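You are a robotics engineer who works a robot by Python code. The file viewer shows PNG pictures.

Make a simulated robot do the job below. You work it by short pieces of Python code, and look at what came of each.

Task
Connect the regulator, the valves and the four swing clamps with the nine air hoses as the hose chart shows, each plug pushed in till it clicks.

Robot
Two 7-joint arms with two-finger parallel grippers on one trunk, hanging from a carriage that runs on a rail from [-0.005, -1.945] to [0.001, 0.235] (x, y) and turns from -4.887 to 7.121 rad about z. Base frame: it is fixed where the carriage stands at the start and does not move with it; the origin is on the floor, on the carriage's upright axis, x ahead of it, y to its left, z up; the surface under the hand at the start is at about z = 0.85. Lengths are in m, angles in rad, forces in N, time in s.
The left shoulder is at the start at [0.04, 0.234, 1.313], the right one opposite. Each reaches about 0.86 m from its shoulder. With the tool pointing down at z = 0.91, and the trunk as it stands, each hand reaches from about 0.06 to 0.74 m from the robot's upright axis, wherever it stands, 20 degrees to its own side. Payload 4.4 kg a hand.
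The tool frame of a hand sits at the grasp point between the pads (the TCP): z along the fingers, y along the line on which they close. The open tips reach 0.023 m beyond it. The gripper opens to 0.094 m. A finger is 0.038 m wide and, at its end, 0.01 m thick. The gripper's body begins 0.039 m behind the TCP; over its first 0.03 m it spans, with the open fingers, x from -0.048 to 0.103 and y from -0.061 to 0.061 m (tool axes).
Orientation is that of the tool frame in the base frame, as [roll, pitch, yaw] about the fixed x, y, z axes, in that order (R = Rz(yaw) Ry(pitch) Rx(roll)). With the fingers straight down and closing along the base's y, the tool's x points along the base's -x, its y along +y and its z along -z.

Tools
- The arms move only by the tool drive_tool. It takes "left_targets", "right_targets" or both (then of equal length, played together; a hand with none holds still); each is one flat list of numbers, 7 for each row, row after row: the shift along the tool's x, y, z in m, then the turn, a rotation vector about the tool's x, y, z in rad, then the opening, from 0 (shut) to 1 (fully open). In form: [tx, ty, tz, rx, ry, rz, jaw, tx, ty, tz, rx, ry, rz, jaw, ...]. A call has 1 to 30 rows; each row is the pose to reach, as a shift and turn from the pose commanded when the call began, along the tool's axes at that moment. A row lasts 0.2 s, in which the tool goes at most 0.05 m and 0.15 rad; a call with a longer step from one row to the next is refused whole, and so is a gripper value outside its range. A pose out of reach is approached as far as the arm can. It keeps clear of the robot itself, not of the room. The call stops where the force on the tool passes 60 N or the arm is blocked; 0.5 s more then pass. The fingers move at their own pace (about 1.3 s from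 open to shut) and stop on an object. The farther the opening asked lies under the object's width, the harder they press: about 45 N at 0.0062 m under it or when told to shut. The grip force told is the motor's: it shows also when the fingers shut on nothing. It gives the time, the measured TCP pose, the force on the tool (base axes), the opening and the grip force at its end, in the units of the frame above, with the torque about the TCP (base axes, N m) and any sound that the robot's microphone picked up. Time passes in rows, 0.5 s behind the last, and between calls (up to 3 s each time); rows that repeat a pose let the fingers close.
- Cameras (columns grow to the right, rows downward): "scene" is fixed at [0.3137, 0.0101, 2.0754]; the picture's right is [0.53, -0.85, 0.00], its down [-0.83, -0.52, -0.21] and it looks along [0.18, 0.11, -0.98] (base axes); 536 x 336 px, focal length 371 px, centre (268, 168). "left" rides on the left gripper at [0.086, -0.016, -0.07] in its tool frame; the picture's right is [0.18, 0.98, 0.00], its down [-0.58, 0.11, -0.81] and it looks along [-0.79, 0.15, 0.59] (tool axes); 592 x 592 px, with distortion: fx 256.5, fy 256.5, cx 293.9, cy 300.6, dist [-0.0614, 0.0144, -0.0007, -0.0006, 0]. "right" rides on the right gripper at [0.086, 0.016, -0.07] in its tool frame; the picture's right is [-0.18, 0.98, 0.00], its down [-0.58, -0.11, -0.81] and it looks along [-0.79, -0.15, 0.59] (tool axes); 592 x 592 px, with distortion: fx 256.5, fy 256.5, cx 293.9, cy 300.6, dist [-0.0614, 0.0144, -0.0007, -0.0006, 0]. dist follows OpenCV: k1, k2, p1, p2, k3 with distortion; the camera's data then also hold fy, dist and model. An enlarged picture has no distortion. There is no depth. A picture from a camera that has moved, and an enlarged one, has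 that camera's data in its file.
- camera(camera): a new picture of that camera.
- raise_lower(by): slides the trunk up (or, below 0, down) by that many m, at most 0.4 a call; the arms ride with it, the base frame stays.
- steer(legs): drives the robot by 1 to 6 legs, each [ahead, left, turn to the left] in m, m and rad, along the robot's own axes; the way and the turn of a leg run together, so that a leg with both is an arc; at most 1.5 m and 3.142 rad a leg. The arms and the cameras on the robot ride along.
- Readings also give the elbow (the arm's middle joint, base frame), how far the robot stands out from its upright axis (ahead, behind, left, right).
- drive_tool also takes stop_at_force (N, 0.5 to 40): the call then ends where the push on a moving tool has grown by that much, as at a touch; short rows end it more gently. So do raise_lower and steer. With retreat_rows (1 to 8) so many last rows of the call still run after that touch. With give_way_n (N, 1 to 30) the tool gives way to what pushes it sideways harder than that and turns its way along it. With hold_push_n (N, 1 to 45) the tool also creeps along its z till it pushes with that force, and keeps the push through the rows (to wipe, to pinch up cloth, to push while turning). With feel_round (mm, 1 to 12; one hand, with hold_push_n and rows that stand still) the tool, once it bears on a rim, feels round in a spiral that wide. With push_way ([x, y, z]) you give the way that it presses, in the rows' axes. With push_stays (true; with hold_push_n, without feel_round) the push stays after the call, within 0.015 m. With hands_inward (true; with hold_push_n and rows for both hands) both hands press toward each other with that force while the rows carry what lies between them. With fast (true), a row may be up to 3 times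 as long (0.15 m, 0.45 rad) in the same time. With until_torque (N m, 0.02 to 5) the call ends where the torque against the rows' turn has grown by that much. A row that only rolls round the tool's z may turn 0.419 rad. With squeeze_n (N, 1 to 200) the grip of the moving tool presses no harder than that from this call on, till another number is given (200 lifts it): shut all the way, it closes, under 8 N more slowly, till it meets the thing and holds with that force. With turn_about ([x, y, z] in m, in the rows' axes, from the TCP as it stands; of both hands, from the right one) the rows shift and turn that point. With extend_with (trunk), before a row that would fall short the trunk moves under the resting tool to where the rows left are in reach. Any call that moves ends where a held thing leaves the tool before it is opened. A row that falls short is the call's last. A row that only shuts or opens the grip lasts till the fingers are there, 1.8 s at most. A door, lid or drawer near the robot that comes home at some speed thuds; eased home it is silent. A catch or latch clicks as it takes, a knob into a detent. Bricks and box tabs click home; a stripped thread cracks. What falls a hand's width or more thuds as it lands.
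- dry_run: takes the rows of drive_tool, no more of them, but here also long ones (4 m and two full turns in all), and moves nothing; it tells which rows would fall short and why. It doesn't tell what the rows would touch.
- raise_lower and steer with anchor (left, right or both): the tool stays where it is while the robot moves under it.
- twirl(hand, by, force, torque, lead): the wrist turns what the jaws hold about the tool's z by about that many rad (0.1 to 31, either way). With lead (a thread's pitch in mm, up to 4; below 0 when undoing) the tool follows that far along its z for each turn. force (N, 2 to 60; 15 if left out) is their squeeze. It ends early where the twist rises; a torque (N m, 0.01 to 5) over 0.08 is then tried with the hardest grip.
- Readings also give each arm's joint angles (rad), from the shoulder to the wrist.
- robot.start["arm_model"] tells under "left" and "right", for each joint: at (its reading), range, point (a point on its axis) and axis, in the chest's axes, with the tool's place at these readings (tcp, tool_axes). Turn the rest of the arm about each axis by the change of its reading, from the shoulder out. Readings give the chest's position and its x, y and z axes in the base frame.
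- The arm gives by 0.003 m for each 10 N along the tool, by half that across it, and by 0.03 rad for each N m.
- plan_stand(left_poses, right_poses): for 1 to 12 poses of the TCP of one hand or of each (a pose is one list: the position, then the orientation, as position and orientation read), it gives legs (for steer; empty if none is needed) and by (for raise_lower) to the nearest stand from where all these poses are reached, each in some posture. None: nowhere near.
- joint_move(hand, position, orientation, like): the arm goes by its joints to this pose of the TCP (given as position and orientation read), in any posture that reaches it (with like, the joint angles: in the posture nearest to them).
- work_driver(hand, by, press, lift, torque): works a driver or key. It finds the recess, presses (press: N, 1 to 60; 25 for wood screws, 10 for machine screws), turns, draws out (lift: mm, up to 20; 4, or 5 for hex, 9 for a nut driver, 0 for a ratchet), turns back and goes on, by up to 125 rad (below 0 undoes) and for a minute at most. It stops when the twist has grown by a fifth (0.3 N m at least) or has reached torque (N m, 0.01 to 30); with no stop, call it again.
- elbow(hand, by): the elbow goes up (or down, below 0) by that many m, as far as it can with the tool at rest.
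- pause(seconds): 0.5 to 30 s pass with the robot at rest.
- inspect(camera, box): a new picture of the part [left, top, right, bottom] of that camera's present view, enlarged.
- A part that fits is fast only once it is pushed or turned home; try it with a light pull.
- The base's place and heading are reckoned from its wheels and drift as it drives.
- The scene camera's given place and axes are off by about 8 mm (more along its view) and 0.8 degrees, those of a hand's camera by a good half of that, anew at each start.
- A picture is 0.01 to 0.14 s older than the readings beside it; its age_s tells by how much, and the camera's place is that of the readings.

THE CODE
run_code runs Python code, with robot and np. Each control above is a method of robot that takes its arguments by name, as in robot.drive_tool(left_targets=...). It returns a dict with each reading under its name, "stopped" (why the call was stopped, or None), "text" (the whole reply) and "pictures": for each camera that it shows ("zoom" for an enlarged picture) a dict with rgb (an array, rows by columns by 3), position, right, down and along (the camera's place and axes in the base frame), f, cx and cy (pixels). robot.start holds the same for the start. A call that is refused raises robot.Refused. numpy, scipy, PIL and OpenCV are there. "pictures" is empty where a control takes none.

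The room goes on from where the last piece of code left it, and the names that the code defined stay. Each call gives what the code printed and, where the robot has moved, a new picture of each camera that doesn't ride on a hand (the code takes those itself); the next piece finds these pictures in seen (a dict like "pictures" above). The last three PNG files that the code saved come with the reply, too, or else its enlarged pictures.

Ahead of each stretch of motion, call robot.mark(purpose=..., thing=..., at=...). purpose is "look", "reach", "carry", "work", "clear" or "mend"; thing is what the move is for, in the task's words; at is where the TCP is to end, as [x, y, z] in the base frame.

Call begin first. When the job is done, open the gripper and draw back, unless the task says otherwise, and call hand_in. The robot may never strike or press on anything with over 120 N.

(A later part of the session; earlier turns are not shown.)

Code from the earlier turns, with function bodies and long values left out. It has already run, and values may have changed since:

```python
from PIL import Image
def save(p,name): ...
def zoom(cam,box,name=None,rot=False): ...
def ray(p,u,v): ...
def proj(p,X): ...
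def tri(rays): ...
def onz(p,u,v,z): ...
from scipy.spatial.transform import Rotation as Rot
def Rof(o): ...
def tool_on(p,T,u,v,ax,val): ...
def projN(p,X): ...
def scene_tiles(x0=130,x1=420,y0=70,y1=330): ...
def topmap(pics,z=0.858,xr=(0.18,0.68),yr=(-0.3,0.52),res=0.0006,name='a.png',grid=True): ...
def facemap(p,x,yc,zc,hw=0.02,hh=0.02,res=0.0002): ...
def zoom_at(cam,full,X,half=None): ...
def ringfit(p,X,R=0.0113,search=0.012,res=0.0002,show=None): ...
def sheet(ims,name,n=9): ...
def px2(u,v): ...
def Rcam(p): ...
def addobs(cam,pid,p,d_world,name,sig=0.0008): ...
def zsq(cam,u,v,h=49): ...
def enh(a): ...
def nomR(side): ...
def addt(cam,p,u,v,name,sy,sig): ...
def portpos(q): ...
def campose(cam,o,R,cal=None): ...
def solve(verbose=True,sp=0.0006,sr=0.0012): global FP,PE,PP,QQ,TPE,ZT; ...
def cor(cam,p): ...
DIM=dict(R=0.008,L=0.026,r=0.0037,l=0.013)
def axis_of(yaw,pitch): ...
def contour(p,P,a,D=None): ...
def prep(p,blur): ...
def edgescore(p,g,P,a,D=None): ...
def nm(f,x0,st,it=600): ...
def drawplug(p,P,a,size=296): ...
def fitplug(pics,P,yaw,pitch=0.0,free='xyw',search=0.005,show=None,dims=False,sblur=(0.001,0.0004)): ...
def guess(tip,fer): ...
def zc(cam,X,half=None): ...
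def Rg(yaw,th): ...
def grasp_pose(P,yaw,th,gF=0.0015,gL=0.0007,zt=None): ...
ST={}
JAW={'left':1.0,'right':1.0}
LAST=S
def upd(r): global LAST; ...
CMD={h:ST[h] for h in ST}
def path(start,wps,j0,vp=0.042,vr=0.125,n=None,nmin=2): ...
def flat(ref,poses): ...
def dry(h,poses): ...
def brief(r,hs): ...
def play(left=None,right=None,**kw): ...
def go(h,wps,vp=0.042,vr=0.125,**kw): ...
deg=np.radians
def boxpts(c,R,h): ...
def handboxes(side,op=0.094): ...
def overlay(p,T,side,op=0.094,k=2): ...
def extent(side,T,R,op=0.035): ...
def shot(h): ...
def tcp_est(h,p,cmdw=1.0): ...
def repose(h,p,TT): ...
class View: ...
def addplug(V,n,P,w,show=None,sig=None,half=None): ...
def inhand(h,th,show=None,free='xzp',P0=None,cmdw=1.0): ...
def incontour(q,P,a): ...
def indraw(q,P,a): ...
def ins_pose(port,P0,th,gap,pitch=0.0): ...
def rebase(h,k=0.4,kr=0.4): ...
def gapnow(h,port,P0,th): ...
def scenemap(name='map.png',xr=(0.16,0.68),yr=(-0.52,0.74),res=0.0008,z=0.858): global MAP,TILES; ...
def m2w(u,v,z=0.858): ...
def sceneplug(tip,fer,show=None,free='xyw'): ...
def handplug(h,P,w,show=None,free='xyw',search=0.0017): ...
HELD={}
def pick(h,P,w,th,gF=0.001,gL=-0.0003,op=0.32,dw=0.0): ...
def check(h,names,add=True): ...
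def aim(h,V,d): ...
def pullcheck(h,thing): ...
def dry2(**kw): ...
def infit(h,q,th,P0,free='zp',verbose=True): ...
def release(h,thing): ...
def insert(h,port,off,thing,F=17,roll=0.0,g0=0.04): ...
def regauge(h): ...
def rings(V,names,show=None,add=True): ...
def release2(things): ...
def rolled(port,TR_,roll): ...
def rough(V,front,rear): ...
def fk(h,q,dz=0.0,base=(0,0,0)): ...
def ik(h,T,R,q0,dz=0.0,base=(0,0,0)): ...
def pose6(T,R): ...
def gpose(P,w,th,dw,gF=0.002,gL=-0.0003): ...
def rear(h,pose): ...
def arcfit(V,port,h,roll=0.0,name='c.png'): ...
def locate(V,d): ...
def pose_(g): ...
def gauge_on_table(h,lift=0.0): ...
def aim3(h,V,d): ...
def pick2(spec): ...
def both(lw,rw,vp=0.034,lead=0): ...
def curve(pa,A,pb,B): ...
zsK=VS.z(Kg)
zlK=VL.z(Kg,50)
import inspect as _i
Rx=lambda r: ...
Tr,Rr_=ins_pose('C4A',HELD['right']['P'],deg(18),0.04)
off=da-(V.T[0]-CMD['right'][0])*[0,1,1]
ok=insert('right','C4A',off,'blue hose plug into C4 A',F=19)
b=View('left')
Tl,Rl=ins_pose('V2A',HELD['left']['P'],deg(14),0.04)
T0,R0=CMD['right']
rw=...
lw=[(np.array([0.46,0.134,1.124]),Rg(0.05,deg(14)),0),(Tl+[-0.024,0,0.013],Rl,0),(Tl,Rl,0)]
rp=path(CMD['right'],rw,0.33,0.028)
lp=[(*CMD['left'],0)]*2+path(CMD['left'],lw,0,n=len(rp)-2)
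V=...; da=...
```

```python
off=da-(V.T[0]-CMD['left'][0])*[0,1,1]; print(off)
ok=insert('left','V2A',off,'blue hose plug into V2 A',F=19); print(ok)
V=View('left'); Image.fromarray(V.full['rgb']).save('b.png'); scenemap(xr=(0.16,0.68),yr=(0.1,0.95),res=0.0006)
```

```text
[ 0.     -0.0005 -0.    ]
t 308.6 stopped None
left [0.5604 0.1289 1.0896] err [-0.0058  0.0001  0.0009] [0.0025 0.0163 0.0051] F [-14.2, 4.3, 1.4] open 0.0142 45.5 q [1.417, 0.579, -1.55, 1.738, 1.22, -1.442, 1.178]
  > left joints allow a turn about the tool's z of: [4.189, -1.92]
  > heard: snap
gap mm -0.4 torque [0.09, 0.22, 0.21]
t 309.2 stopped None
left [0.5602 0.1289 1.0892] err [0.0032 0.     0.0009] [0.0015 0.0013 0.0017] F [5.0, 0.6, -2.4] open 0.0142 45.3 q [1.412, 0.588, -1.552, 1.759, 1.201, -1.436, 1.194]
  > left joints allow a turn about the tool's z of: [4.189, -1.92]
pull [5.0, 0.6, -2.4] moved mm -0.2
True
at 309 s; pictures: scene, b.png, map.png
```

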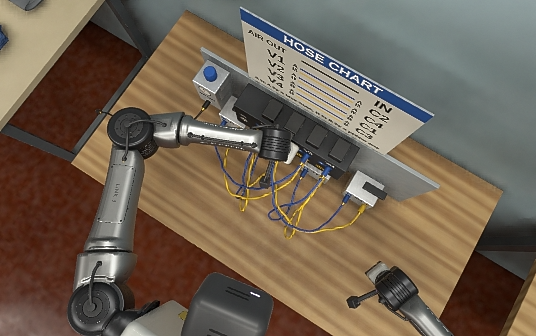

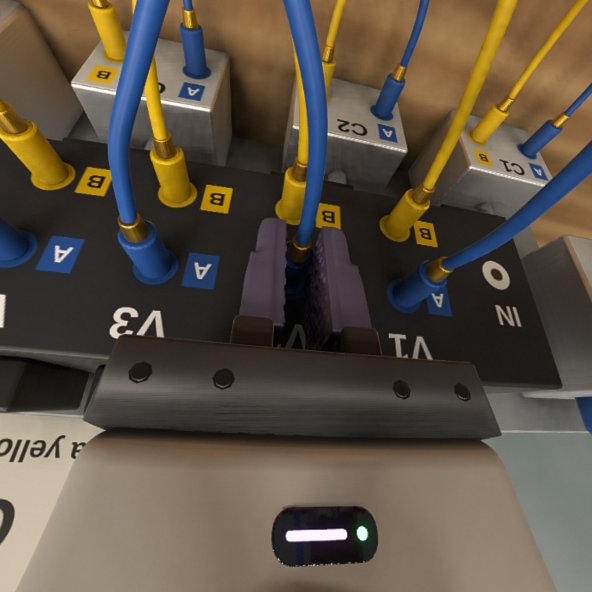

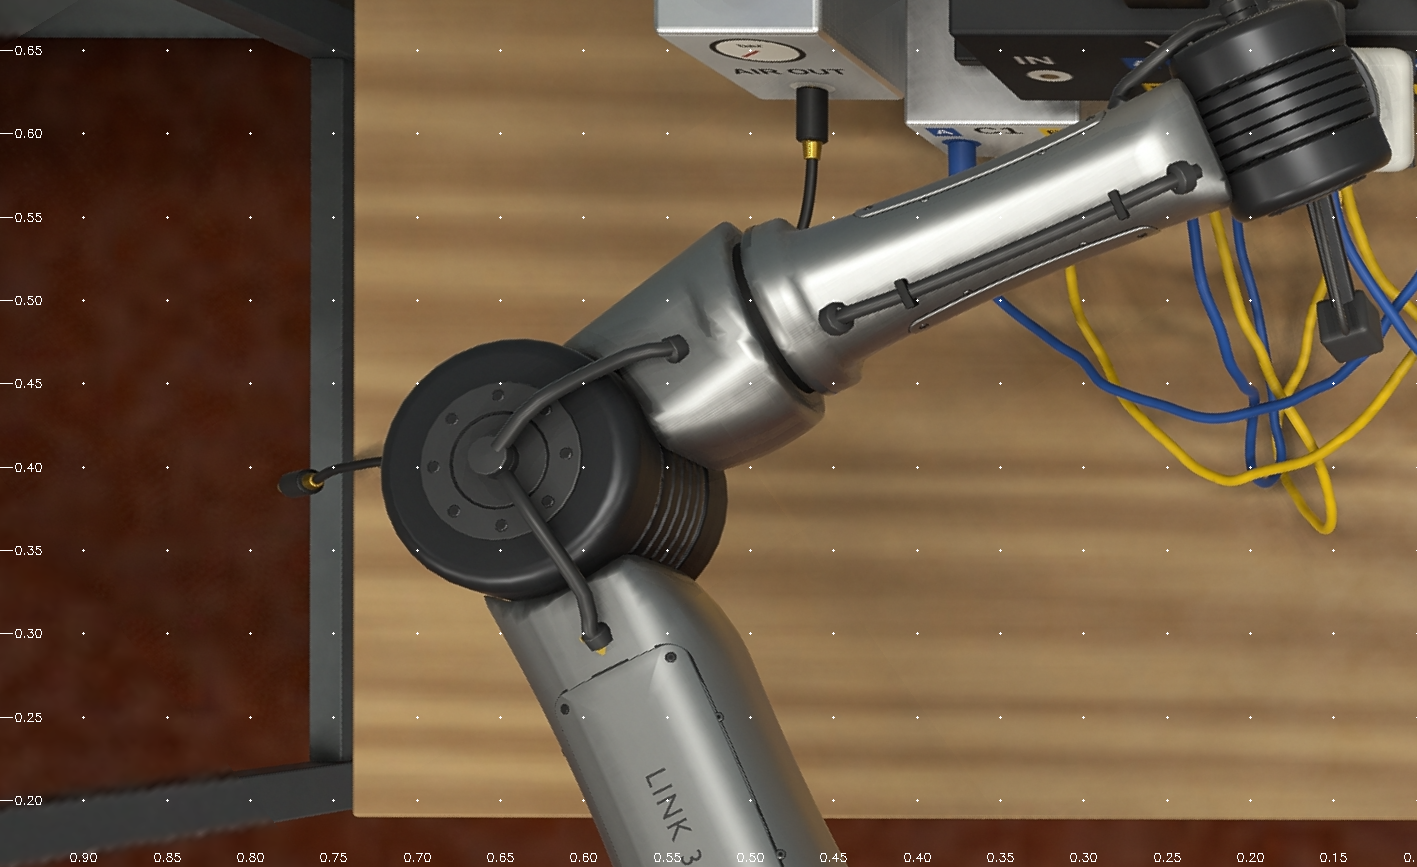

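```python
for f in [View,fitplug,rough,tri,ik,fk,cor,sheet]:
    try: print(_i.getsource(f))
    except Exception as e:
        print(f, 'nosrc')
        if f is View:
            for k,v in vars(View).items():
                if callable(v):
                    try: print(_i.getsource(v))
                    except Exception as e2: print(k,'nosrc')
VS=View('scene'); zs=VS.z(np.array([0.388,0.785,0.825]))
print(zs['rgb'].shape, zlK['rgb'].shape, zlK['position'], zlK['f'])
Image.fromarray(zs['rgb']).save('a.png'); Image.fromarray(zlK['rgb']).save('b.png')
Image.fromarray(VS.full['rgb']).resize((1608,1008),Image.LANCZOS).save('c.png')
```

```text
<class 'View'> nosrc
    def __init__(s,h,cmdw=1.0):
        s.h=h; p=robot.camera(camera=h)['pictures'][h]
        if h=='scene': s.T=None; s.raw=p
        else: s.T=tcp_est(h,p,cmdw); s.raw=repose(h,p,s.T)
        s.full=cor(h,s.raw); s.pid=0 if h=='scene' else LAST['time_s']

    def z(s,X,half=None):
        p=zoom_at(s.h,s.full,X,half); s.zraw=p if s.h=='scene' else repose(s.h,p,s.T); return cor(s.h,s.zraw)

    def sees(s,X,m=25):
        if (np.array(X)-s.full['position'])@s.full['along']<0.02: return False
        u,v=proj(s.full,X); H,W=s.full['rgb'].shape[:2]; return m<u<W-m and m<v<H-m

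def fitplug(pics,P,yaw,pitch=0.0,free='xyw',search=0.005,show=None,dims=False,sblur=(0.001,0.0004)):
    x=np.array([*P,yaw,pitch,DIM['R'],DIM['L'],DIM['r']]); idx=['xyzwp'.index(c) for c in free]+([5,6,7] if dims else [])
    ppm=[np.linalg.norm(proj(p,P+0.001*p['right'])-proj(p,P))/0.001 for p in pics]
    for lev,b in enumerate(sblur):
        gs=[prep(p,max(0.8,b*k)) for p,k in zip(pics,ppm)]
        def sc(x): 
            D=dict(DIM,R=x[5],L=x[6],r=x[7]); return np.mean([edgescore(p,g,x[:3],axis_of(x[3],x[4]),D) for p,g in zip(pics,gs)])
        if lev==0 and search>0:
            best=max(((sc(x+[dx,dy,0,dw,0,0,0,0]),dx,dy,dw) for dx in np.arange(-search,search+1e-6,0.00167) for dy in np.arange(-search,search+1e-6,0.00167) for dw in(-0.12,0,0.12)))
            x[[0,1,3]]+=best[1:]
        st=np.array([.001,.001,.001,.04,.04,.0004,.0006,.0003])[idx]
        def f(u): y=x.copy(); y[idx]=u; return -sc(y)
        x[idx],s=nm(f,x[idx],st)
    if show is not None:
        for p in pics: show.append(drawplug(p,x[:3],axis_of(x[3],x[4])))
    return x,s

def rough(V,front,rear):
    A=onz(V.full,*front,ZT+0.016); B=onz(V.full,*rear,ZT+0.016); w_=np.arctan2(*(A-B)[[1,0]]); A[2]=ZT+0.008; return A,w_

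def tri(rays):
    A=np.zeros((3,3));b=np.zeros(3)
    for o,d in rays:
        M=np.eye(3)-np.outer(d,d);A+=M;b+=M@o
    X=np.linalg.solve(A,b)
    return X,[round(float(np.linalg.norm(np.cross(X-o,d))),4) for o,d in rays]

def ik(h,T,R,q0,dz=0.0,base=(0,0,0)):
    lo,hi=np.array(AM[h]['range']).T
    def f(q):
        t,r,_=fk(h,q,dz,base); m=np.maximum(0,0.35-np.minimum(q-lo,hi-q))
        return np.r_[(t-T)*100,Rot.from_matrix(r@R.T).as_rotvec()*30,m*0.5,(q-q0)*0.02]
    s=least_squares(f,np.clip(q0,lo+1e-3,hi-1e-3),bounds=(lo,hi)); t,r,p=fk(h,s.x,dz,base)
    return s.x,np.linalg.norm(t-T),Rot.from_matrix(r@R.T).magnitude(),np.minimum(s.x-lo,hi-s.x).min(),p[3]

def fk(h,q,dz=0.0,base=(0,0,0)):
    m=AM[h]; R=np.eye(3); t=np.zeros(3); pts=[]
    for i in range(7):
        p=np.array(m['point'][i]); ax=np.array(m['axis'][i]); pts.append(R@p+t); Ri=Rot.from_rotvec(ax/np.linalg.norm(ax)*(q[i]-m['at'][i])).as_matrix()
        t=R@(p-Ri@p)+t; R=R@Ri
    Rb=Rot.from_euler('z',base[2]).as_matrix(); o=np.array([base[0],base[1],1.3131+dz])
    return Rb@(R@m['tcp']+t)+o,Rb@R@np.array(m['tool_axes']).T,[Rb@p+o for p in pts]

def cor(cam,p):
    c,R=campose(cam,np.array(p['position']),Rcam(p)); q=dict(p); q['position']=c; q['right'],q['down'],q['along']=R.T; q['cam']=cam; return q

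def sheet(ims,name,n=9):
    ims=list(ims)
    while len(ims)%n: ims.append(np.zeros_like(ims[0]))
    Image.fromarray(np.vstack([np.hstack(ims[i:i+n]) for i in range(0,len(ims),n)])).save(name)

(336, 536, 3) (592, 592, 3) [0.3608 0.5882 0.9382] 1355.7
at 309 s; pictures: a.png, b.png, c.png
```

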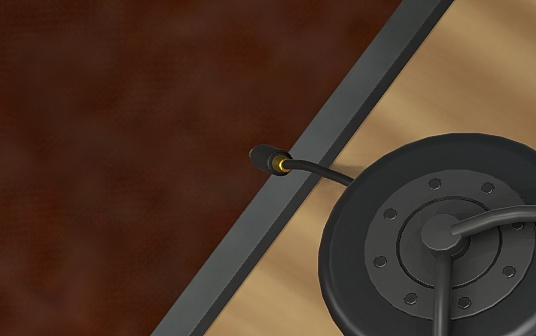

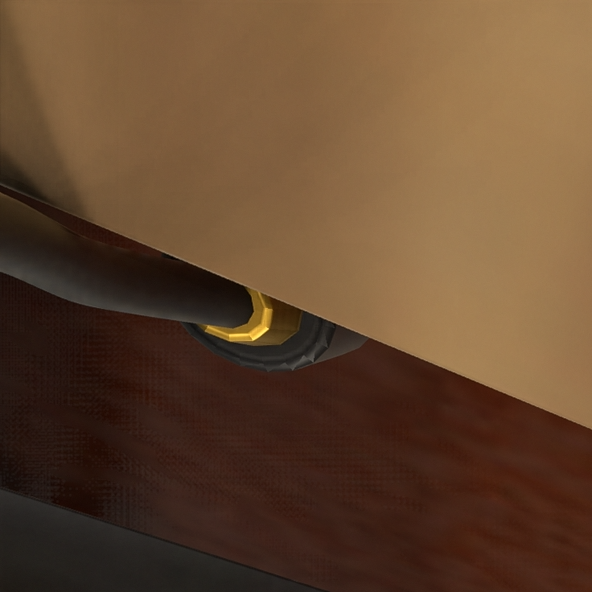

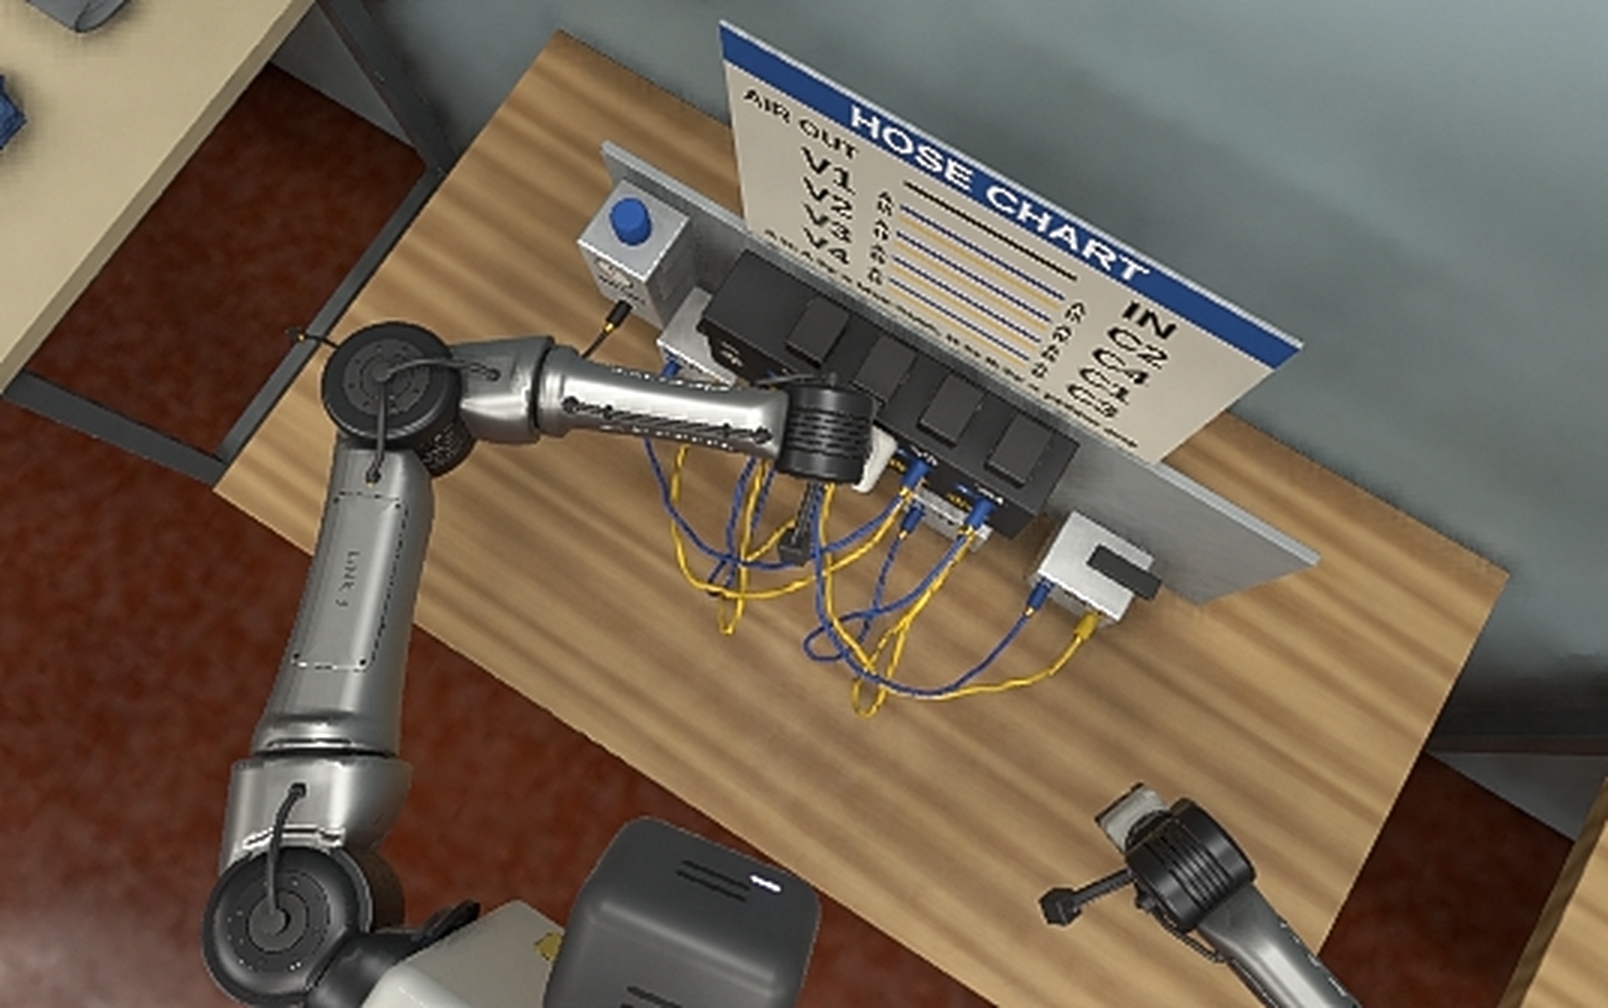

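```python
print(DIM)
Fe=tri([ray(zs,287.5,164),ray(zlK,230,305)]); Re=tri([ray(zs,279,162),ray(zlK,258,312)]); print(Fe,Re)
for zz in (0.7,0.8,0.9): print(zz,onz(VS.full,0,131,zz),onz(VS.full,104,0,zz))
print(onz(VS.full,72,163,ZT),onz(VS.full,186,10,ZT))
print({k:LAST[k] for k in LAST if 'base' in k or 'stand' in k or 'chest' in k or 'elbow' in k or 'out' in k})
```

```text
{'R': 0.008, 'L': 0.026, 'r': 0.004, 'l': 0.014}
(array([0.3933, 0.7744, 0.8341]), [0.0012, 0.0012]) (array([0.3921, 0.7824, 0.8291]), [0.001, 0.001])
0.7 [0.1292 1.1498 0.7   ] [0.8101 1.1519 0.7   ]
0.8 [0.1428 1.0681 0.8   ] [0.7748 1.0701 0.8   ]
0.9 [0.1565 0.9865 0.9   ] [0.7395 0.9883 0.9   ]
[0.1923 0.7405 0.8499] [0.8853 0.7403 0.8499]
{'left_elbow': [0.3659, 0.4195, 1.2628], 'right_elbow': [0.2502, -0.5454, 1.3317], "left joints allow a turn about the tool's z of": [4.189, -1.92], 'stands out': [0.595, 0.094, 0.483, 0.625], 'chest position': [-0.0006, -0.0004, 1.3152], 'chest axes': [[1.0, -0.0003, 0.0005], [0.0003, 1.0, 0.0], [-0.0005, 0.0, 1.0]]}
at 309 s; pictures: none, as the robot has not moved
```

```python
Rr0=Re[0]; o,dv=ray(zs,261,156.5); 
b_=dv@(o-Rr0); c_=(o-Rr0)@(o-Rr0)-0.026**2; t=-b_+np.sqrt(b_*b_-c_); Pk=o+t*dv; ak=(Pk-Rr0)/0.026; print(Pk,ak,np.arctan2(ak[1],ak[0]),np.degrees(np.arcsin(ak[2])))
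show=[]; xk,s=fitplug([zs,zlK],Pk,np.arctan2(ak[1],ak[0]),np.arcsin(ak[2]),free='xyzwp',search=0,show=show,sblur=(0.0005,0.0003)); print(xk,s,np.degrees(xk[4]))
for p in (zs,zlK): show.append(drawplug(p,Pk,ak))
sheet(show,'a.png',4)
def airpose(P,yaw,pitch,th,gF=0.003,back=0.0):
    Pin=np.array([gF+0.019*np.cos(th)+0.023*np.sin(th),0,0.0077-0.019*np.sin(th)-0.023*np.cos(th)])
    B=Rot.from_euler('z',yaw).as_matrix()@Rot.from_euler('y',-pitch).as_matrix(); R=B@Rg(0,th)
    return P-B@Pin-back*R[:,2],R
q0=np.array([0.803, 1.267, -1.618, 2.051, 0.744, -1.281, 2.576])
for th in (20,25,30):
  for by in (0,0.1,0.15,0.2):
    for dz in (0,-0.1):
        T,R=airpose(xk[:3],xk[3],xk[4],deg(th)); q,e,er,m,el=ik('left',T,R,q0,dz,(0,by,0)); print(th,by,dz,np.round(q,2),round(e,4),round(er,3),round(m,2),el)
```

```text
[0.3911 0.8032 0.8135] [-0.0398  0.7984 -0.6008] 1.620592903064371 -36.924005550964004
[ 0.3913  0.8031  0.8127  1.6666 -0.638   0.008   0.026   0.004 ] 1.499635637664322 -36.55241217772017
20 0 0 [ 0.86  0.99 -1.73  0.18  2.48 -1.23  0.63] 0.0475 0.083 0.14 [0.2112 0.531  1.1584]
20 0 -0.1 [ 1.04  1.06 -1.71  0.18  2.31 -1.41  0.66] 0.0198 0.035 0.15 [0.2194 0.546  1.1038]
20 0.1 0 [ 0.58  1.06 -0.88  0.61  1.78 -1.25  0.96] 0.0 0.0 0.57 [0.1682 0.6493 1.153 ]
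20 0.1 -0.1 [ 0.72  1.33 -1.12  0.98  1.92 -1.25  1.15] 0.0 0.0 0.76 [0.1274 0.6911 1.1335]
20 0.15 0 [ 0.52  1.18 -1.02  0.95  1.86 -1.1   1.18] 0.0 0.0 0.91 [0.1379 0.7204 1.1762]
20 0.15 -0.1 [ 0.77  1.4  -1.25  1.22  1.93 -1.14  1.32] 0.0 0.0 0.87 [0.1123 0.7482 1.1527]
20 0.2 0 [ 0.55  1.24 -1.15  1.18  1.85 -0.98  1.36] 0.0 0.0 1.02 [0.1295 0.779  1.1929]
20 0.2 -0.1 [ 0.82  1.43 -1.33  1.41  1.88 -1.06  1.48] 0.0 0.0 0.95 [0.1055 0.8009 1.1619]
25 0 0 [ 0.88  0.98 -1.83  0.18  2.51 -1.17  0.65] 0.038 0.065 0.14 [0.2146 0.5289 1.1582]
25 0 -0.1 [ 0.99  1.05 -1.26  0.18  1.86 -1.4   0.7 ] 0.0102 0.018 0.15 [0.223  0.5441 1.1044]
25 0.1 0 [ 0.57  1.12 -0.98  0.74  1.77 -1.15  1.07] 0.0 0.0 0.71 [0.1556 0.6603 1.1659]
25 0.1 -0.1 [ 0.77  1.36 -1.2   1.06  1.86 -1.19  1.23] 0.0 0.0 0.82 [0.1225 0.6944 1.1438]
25 0.15 0 [ 0.57  1.22 -1.12  1.03  1.79 -1.02  1.28] 0.0 0.0 0.98 [0.1363 0.7256 1.1885]
25 0.15 -0.1 [ 0.82  1.41 -1.31  1.29  1.83 -1.1   1.41] 0.0 0.0 0.91 [0.1099 0.7496 1.159 ]
25 0.2 0 [ 0.62  1.26 -1.24  1.24  1.75 -0.94  1.47] 0.0 0.0 1.07 [0.1312 0.7818 1.2025]
25 0.2 -0.1 [ 0.86  1.44 -1.36  1.47  1.76 -1.05  1.58] 0.0 0.0 0.96 [0.1046 0.8015 1.1656]
30 0 0 [ 0.86  0.97 -1.62  0.18  2.25 -1.13  0.7 ] 0.0288 0.048 0.15 [0.218  0.5265 1.1575]
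30 0 -0.1 [ 0.94  1.04 -0.91  0.21  1.49 -1.38  0.74] 0.0008 0.001 0.17 [0.2226 0.5441 1.1037]
30 0.1 0 [ 0.6   1.17 -1.08  0.85  1.72 -1.06  1.18] 0.0 0.0 0.81 [0.1492 0.6677 1.1783]
30 0.1 -0.1 [ 0.81  1.38 -1.27  1.13  1.77 -1.14  1.33] 0.0 0.0 0.87 [0.1187 0.6966 1.1516]
30 0.15 0 [ 0.63  1.24 -1.22  1.1   1.71 -0.97  1.4 ] 0.0 0.0 1.04 [0.1363 0.7291 1.1986]
30 0.15 -0.1 [ 0.86  1.43 -1.35  1.34  1.72 -1.08  1.51] 0.0 0.0 0.93 [0.1082 0.7505 1.1633]
30 0.2 0 [ 0.68  1.27 -1.32  1.3   1.63 -0.91  1.6 ] 0.0 0.0 1.1 [0.1334 0.7834 1.2096]
30 0.2 -0.1 [ 0.89  1.44 -1.39  1.52  1.64 -1.05  1.68] 0.0 0.0 0.95 [0.1046 0.8018 1.1677]
at 309 s; pictures: a.png
```

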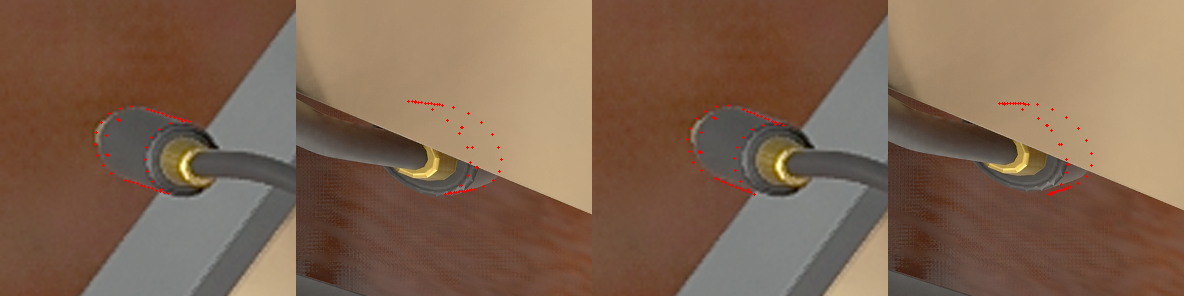

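```python
T0,R0=CMD['left']
Tw=np.array([0.395,0.585,1.0]); Rw=Rg(1.6,0)
lw=[(T0+[-0.018,0,0.038],R0,0.36),(np.array([0.475,0.20,1.147]),Rg(0.2,deg(10)),0.38),(np.array([0.415,0.39,1.10]),Rg(0.85,deg(4)),0.4),(Tw,Rw,0.42)]
lp=path(CMD['left'],lw,0.33,0.042); print(len(lp))
T,R=ins_pose('IN',np.array([0.0297,0,-0.021]),deg(24),0.0); print(ik('left',T,R,np.array([1.3,0.6,-1.55,1.8,1.1,-1.4,1.2]),0,(0,0.15,0)))
if dry2(left=lp):
    w=release2({'left':'blue hose plug in V2 A'})
    robot.mark(purpose='reach',thing='free plug of the black hose',at=Tw.tolist())
    r=play(left=path(CMD['left'],lw,0.33,0.042)); rebase('left',0.25,0.25)
    V1=View('left'); VS=View('scene'); zs=VS.z(xk[:3]); z1=V1.z(xk[:3],45)
    show=[drawplug(p,xk[:3],axis_of(xk[3],xk[4])) for p in (zs,z1)]
    x2,s=fitplug([zs,z1],xk[:3],xk[3],xk[4],free='xyzwp',search=0,show=show,sblur=(0.0005,0.0003)); print(x2,s,np.degrees(x2[4])); sheet(show,'a.png',4)
    Image.fromarray(V1.full['rgb']).save('b.png'); scenemap(xr=(0.16,0.68),yr=(-0.4,0.95),res=0.00085)
```

```text
17
(array([ 1.3317,  0.6044, -1.5416,  1.8412,  0.9514, -1.3906,  1.2833]), np.float64(1.9561970877038792e-08), 1.1527147672628064e-07, np.float64(0.6164960538431512), array([0.3569, 0.5715, 1.2368]))
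every row is in reach
t 310.0 stopped None
left [0.5579 0.1282 1.0878] err [-0.0011 -0.0007 -0.0005] [ 0.0044 -0.0037 -0.0005] F [0.1, -0.1, 1.3] open 0.0312 0.2 q [1.412, 0.588, -1.552, 1.763, 1.197, -1.436, 1.192]
  > left joints allow a turn about the tool's z of: [4.189, -1.92]
t 313.9 stopped None
left [0.3945 0.5857 1.0027] err [-0.0005  0.0007  0.0027] [ 0.005  -0.0004 -0.0004] F [0.3, 0.2, 0.1] open 0.0387 0.0 q [1.087, 1.494, -1.491, 1.655, 1.489, -1.173, 1.777]
  > left joints allow a turn about the tool's z of: [4.712, -1.222]
[ 0.3918  0.8008  0.8119  1.7364 -0.5421  0.008   0.026   0.004 ] 1.5486782652067417 -31.05735859414014
at 314 s; pictures: scene, a.png, b.png, map.png
```

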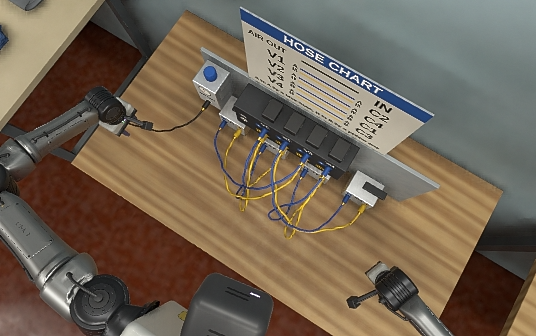

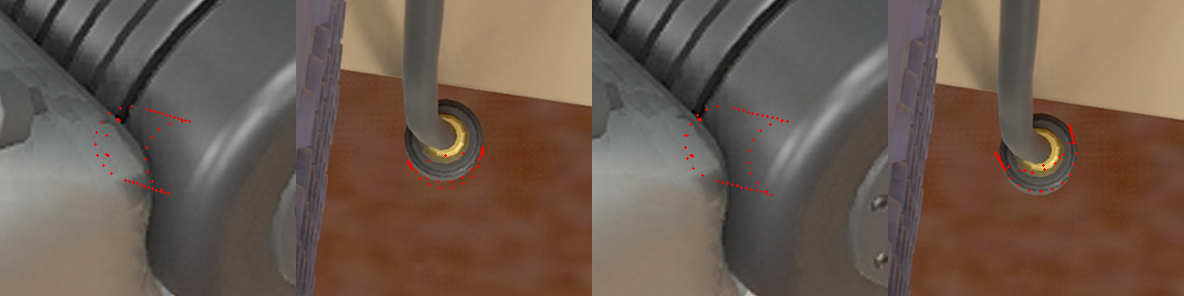

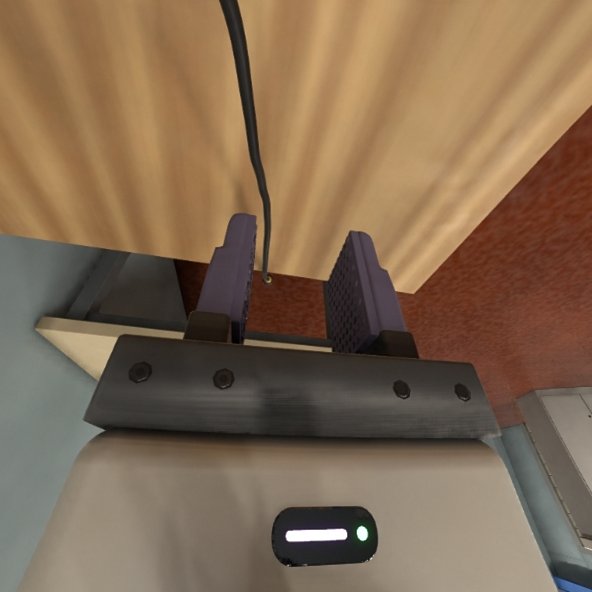

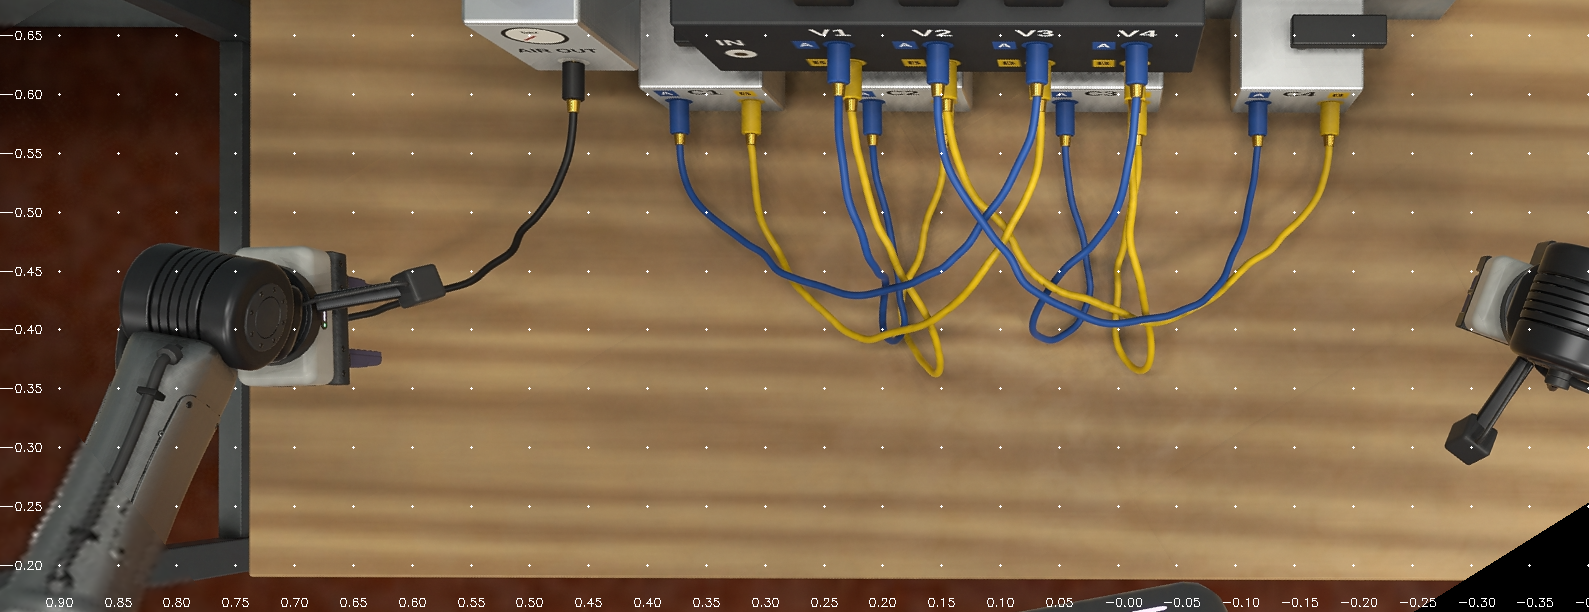

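```python
z1=V1.z(xk[:3]-0.026*axis_of(xk[3],xk[4]),18); Image.fromarray(enh(z1['rgb'])).save('b.png'); Image.fromarray(enh(zsK['rgb'])).save('c.png')
dv=xk[:3]-0.026*axis_of(xk[3],xk[4])-z1['position']; print(z1['position'],z1['f'],np.linalg.norm(dv),np.arctan2(dv[1],dv[0]),np.degrees(np.arcsin(dv[2]/np.linalg.norm(dv))))
```

```text
[0.413  0.5017 1.0691] 3784.1 0.3703703058641844 1.6409380462447085 -40.57432385924002
at 314 s; pictures: b.png, c.png
```

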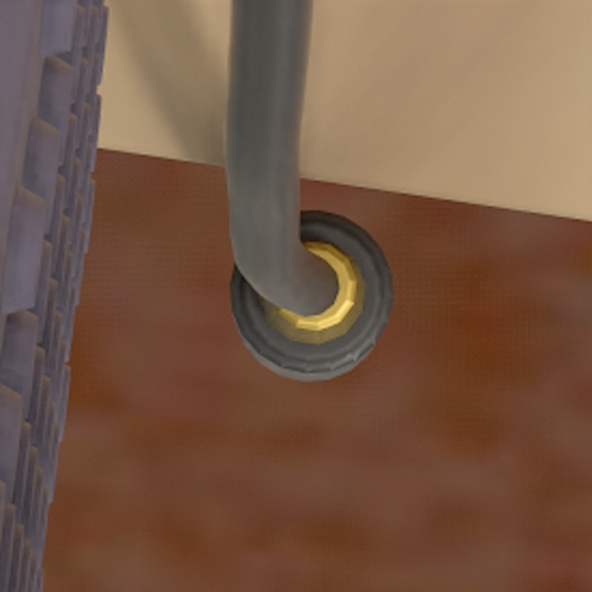

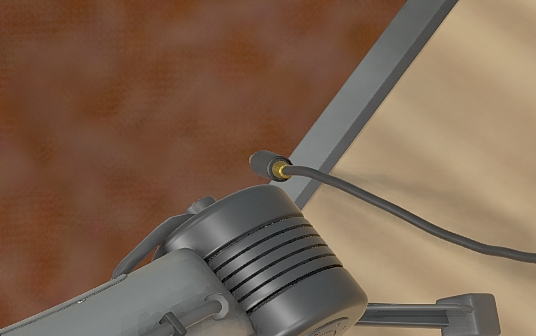

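```python
o,dv=ray(z1,312.5,291.5); wk,pk=1.635,deg(-37.6); ak=axis_of(wk,pk)
g=prep(zsK,1.0); sc=[(round(float(edgescore(zsK,g,o+t*dv+0.026*ak,ak)),2),round(float(t),4)) for t in np.arange(0.364,0.377,0.0005)]; print(sc)
t=max(sc)[1]; Pk=o+t*dv+0.026*ak; print(Pk)
sheet([drawplug(zsK,Pk,ak),drawplug(zlK,Pk,ak),drawplug(z1,Pk,ak)],'a.png',3)
c0=np.array(LAST['chest position']); A0=np.array(LAST['chest axes']); STb={h:ST[h] for h in ST}; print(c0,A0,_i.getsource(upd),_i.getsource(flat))
```

```text
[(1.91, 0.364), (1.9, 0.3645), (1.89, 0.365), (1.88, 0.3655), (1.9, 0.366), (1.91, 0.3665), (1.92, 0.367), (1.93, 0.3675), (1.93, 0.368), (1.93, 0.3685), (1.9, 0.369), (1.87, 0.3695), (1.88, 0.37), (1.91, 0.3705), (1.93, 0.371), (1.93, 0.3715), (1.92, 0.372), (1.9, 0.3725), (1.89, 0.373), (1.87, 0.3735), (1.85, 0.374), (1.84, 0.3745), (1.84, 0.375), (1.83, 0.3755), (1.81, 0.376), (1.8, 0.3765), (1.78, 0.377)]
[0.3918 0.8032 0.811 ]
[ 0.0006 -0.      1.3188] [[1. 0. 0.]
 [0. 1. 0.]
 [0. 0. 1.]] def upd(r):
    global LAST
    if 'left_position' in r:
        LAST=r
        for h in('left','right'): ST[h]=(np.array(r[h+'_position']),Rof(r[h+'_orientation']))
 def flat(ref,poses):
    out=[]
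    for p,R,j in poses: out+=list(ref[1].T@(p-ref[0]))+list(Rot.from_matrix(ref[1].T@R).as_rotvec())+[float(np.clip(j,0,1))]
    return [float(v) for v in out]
at 314 s; pictures: a.png
```

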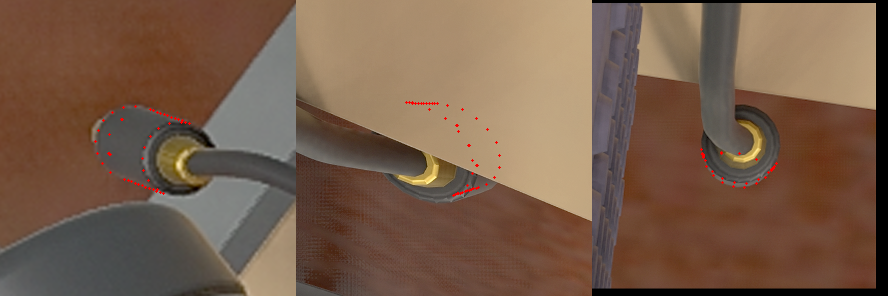

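```python
robot.mark(purpose='reach',thing='free plug of the black hose',at=(CMD['left'][0]+[0,0.15,0]).tolist())
r=robot.steer(legs=[[0.0,0.15,0.0]]); upd(r); print(r['text'])
c1=np.array(r['chest position']); print(c1,r['chest axes'])
for h in ('left','right'): print(h,ST[h][0]-STb[h][0],Rot.from_matrix(ST[h][1]@STb[h][1].T).as_rotvec())
```

```text
time_s: 315.5
left_position: [0.3939, 0.7353, 1.0012]
left_orientation: [-3.141, 0.005, -1.542]
left_wrist_force: [0.2, -0.1, -0.8]
left_ft_torque: [-0.03, -0.03, 0.05]
left_opening: 0.0387
left_grasp_force: 0.1
left_joint angles: [1.087, 1.494, -1.491, 1.655, 1.492, -1.173, 1.773]
left_elbow: [0.0925, 0.7538, 1.2921]
right_position: [0.3997, -0.1405, 1.0299]
right_orientation: [3.14, 0.083, 2.794]
right_wrist_force: [0.0, 0.7, 0.1]
right_ft_torque: [-0.04, -0.01, -0.01]
right_opening: 0.0458
right_grasp_force: 0.0
right_joint angles: [1.73, 1.049, -2.187, 2.208, -1.895, 1.138, -1.573]
right_elbow: [0.2485, -0.3963, 1.3313]
trunk travel left (down, up): [-0.455, 0.315]
robot x, y, heading: [-0.0053, 0.1472, 0.004]
stands out: [0.447, 0.094, 0.667, 0.624]
chest position: [-0.0009, 0.1498, 1.3177]
chest axes: [[1.0, 0.0001, 0.0], [-0.0001, 1.0, 0.0004], [0.0, -0.0004, 1.0]]
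[-0.0009  0.1498  1.3177] [[1.0, 0.0001, 0.0], [-0.0001, 1.0, 0.0004], [0.0, -0.0004, 1.0]]
left [-0.0006  0.1496 -0.0015] [0. 0. 0.]
right [0.0009 0.1494 0.0006] [0. 0. 0.]
at 316 s; pictures: scene
```

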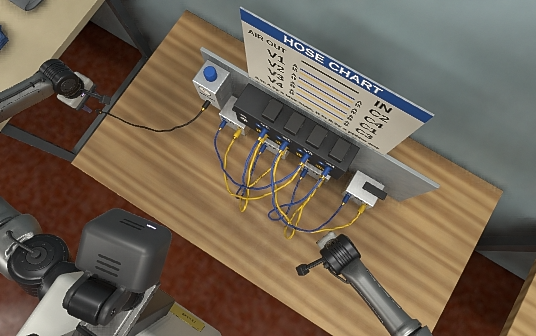

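```python
sh=np.array([0.0002,0.1497,0])
for h in ('left','right'): CMD[h]=(CMD[h][0]+sh,CMD[h][1]); print(h,ST[h][0]-CMD[h][0])
V2=View('left'); z2=V2.z(Pk-0.01*ak,30); VS=View('scene'); zs=VS.z(Pk)
show=[drawplug(p,Pk,ak) for p in (zs,z2)]
x2,s=fitplug([zs,z2],Pk,wk,pk,free='xyzwp',search=0,show=show,sblur=(0.0005,0.0003,0.0002)); print(x2,s,np.degrees(x2[4])); sheet(show,'a.png',4)
Image.fromarray(V2.full['rgb']).save('b.png'); Image.fromarray(enh(z2['rgb'])).save('c.png')
```

```text
left [-0.0012  0.0004  0.0005]
right [-0.0007  0.0002  0.0002]
[ 0.392   0.8007  0.8158  1.6119 -0.5003  0.008   0.026   0.004 ] 1.790580932334799 -28.66547735113273
at 316 s; pictures: a.png, b.png, c.png
```

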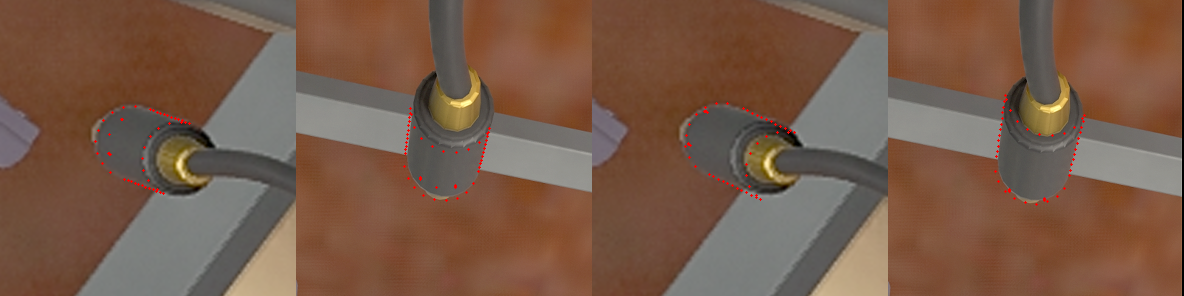

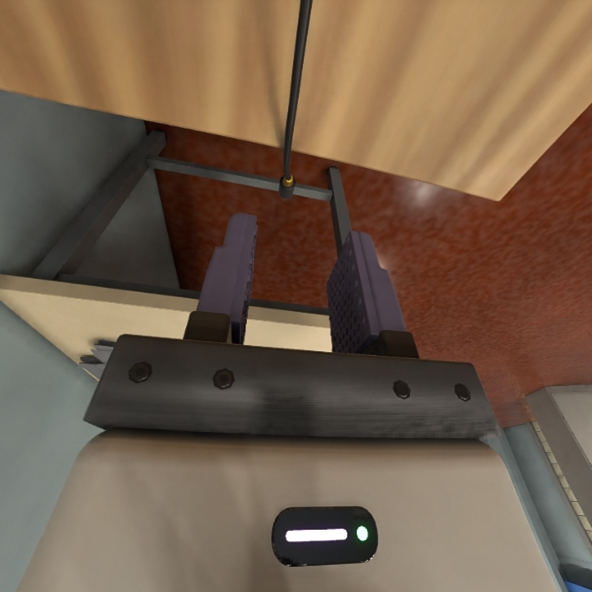

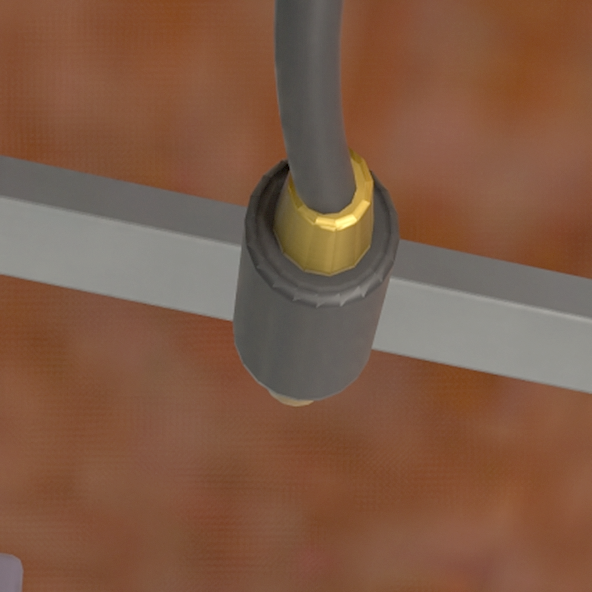

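```python
Re=tri([ray(z1,312.5,291.5),ray(z2,321,234)]); Fr=tri([ray(z1,309,304.4),ray(z2,303.5,334)]); a_=Fr[0]-Re[0]; print(Re,Fr,np.linalg.norm(a_),np.arctan2(a_[1],a_[0]),np.degrees(np.arcsin(a_[2]/np.linalg.norm(a_))),Pk)
Pk2=(Re[0]+0.026*ak+Fr[0])/2; print(Pk2)
TH=deg(24); Th,Rh=airpose(Pk2,wk,pk,TH,0.003,back=0.04)
lp=path(CMD['left'],[(Th,Rh,0.36)],JAW['left'],0.03); print(len(lp),Th)
if dry2(left=lp):
    robot.mark(purpose='reach',thing='free plug of the black hose',at=airpose(Pk2,wk,pk,TH)[0].tolist())
    r=play(left=lp); rebase('left',0.25,0.25)
    V3=View('left'); z3=V3.z(Pk2-0.01*ak,50); print('pose-cmd',(V3.T[0]-CMD['left'][0])*1000)
    im=enh(z3['rgb']).copy(); Image.fromarray(im).save('c.png'); Image.fromarray(indraw(z3,Pk2,ak)).save('a.png'); Image.fromarray(V3.full['rgb']).save('b.png')
```

```text
(array([0.393 , 0.782 , 0.8274]), [0.0001, 0.0001]) (array([0.3917, 0.8023, 0.8117]), [0.0003, 0.0003]) 0.02570805874390047 1.6378593820420382 -37.61284054080006 [0.3918 0.8032 0.811 ]
[0.3917 0.8024 0.8117]
7 [0.3918 0.8011 0.8853]
every row is in reach
t 317.5 stopped None
left [0.3917 0.8034 0.8878] err [-0.0001  0.0023  0.0025] [ 0.0084 -0.0001 -0.0033] F [0.4, -0.1, 0.1] open 0.0348 0.1 q [0.857, 1.293, -1.497, 1.07, 1.984, -1.009, 1.203]
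  > left joints allow a turn about the tool's z of: [4.189, -1.745]
pose-cmd [0.0785 0.8177 1.0587]
at 318 s; pictures: scene, c.png, a.png, b.png
```

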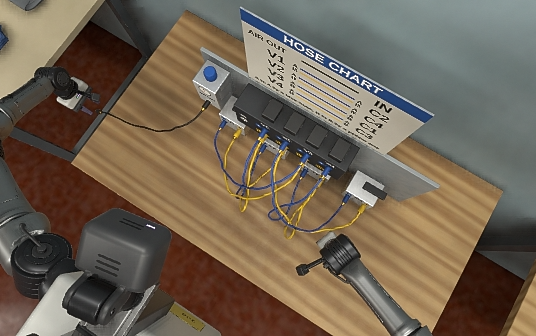

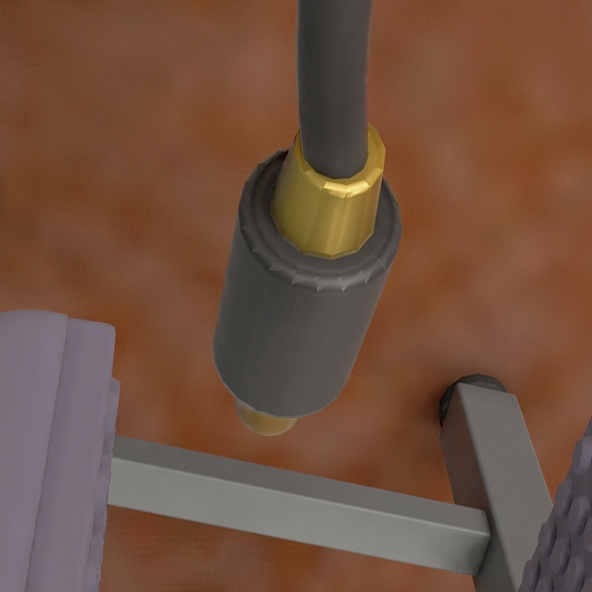

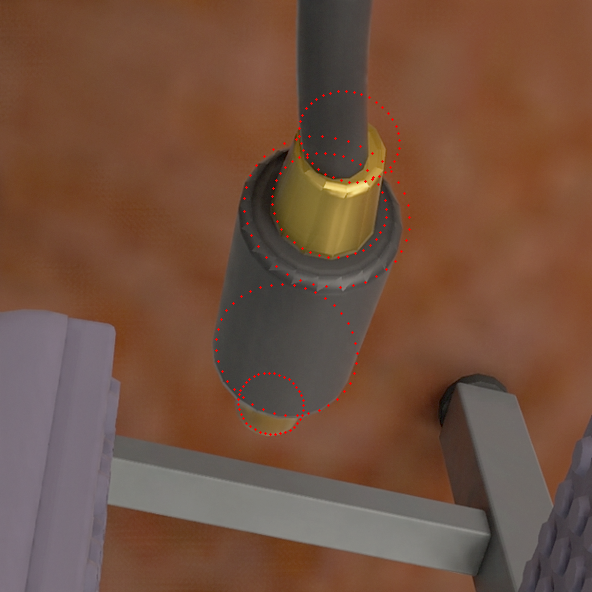

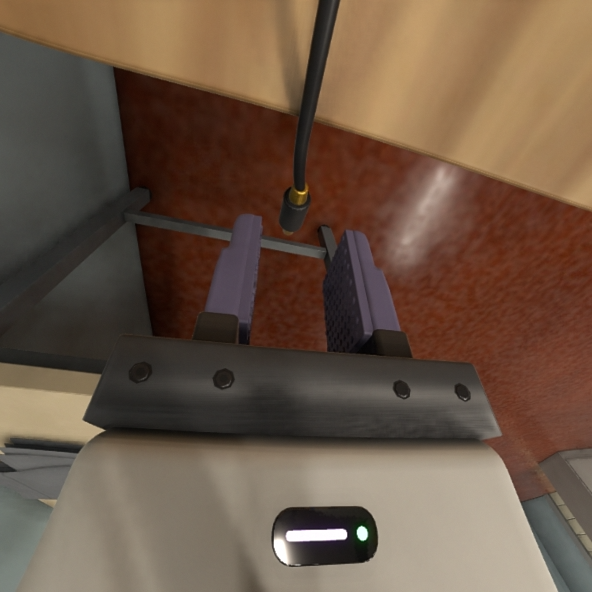

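```python
Pin=np.array([0.0305,0,-0.0142]); B=Rot.from_euler('z',wk).as_matrix()@Rot.from_euler('y',-pk).as_matrix(); R=B@Rg(0,TH)
T=Pk2-B@Pin-(V3.T[0]-CMD['left'][0]); print(T)
rows=path(CMD['left'],[(T-0.012*R[:,2],R,0.32),(T,R,0.32)],JAW['left'],vp=0.014,n=7)+[(T,R,0.32),(T,R,0.0),(T,R,0.0)]
if dry2(left=rows):
    robot.mark(purpose='reach',thing='free plug of the black hose',at=T.tolist())
    r=play(left=rows)
    HELD['left']=dict(th=TH,pitch=0.0,P=Pin.copy())
    q,_=inhand('left',TH,P0=Pin); Image.fromarray(indraw(q,Pin,axis_of(0,0))).save('b.png')
    x=infit('left',q,TH,Pin); Image.fromarray(indraw(q,x[:3],axis_of(x[3],x[4]))).save('a.png')
    V4=View('left'); B2=V4.T[1]@Rg(0,TH).T; print('expected in hand',B2.T@(Pk2-V4.T[0]),B2.T@ak)
    VS=View('scene'); zs=VS.z(Pk2); Image.fromarray(enh(zs['rgb'])).save('c.png')
```

```text
[0.3926 0.7862 0.8405]
every row is in reach
t 320.0 stopped None
left [0.392  0.7867 0.842 ] err [-0.0006  0.0005  0.0015] [-0.0024 -0.0036 -0.0026] F [0.6, 0.2, 0.5] open 0.014 45.2 q [0.78, 1.208, -1.487, 0.988, 2.019, -0.946, 1.161]
  > left joints allow a turn about the tool's z of: [4.189, -1.92]
in hand [0.     0.     0.5917] yaw,pitch [0.     0.0177] 1.86
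expected in hand [ 0.0304 -0.0005 -0.0136] [1.     0.0041 0.0023]
at 320 s; pictures: scene, b.png, a.png, c.png
```

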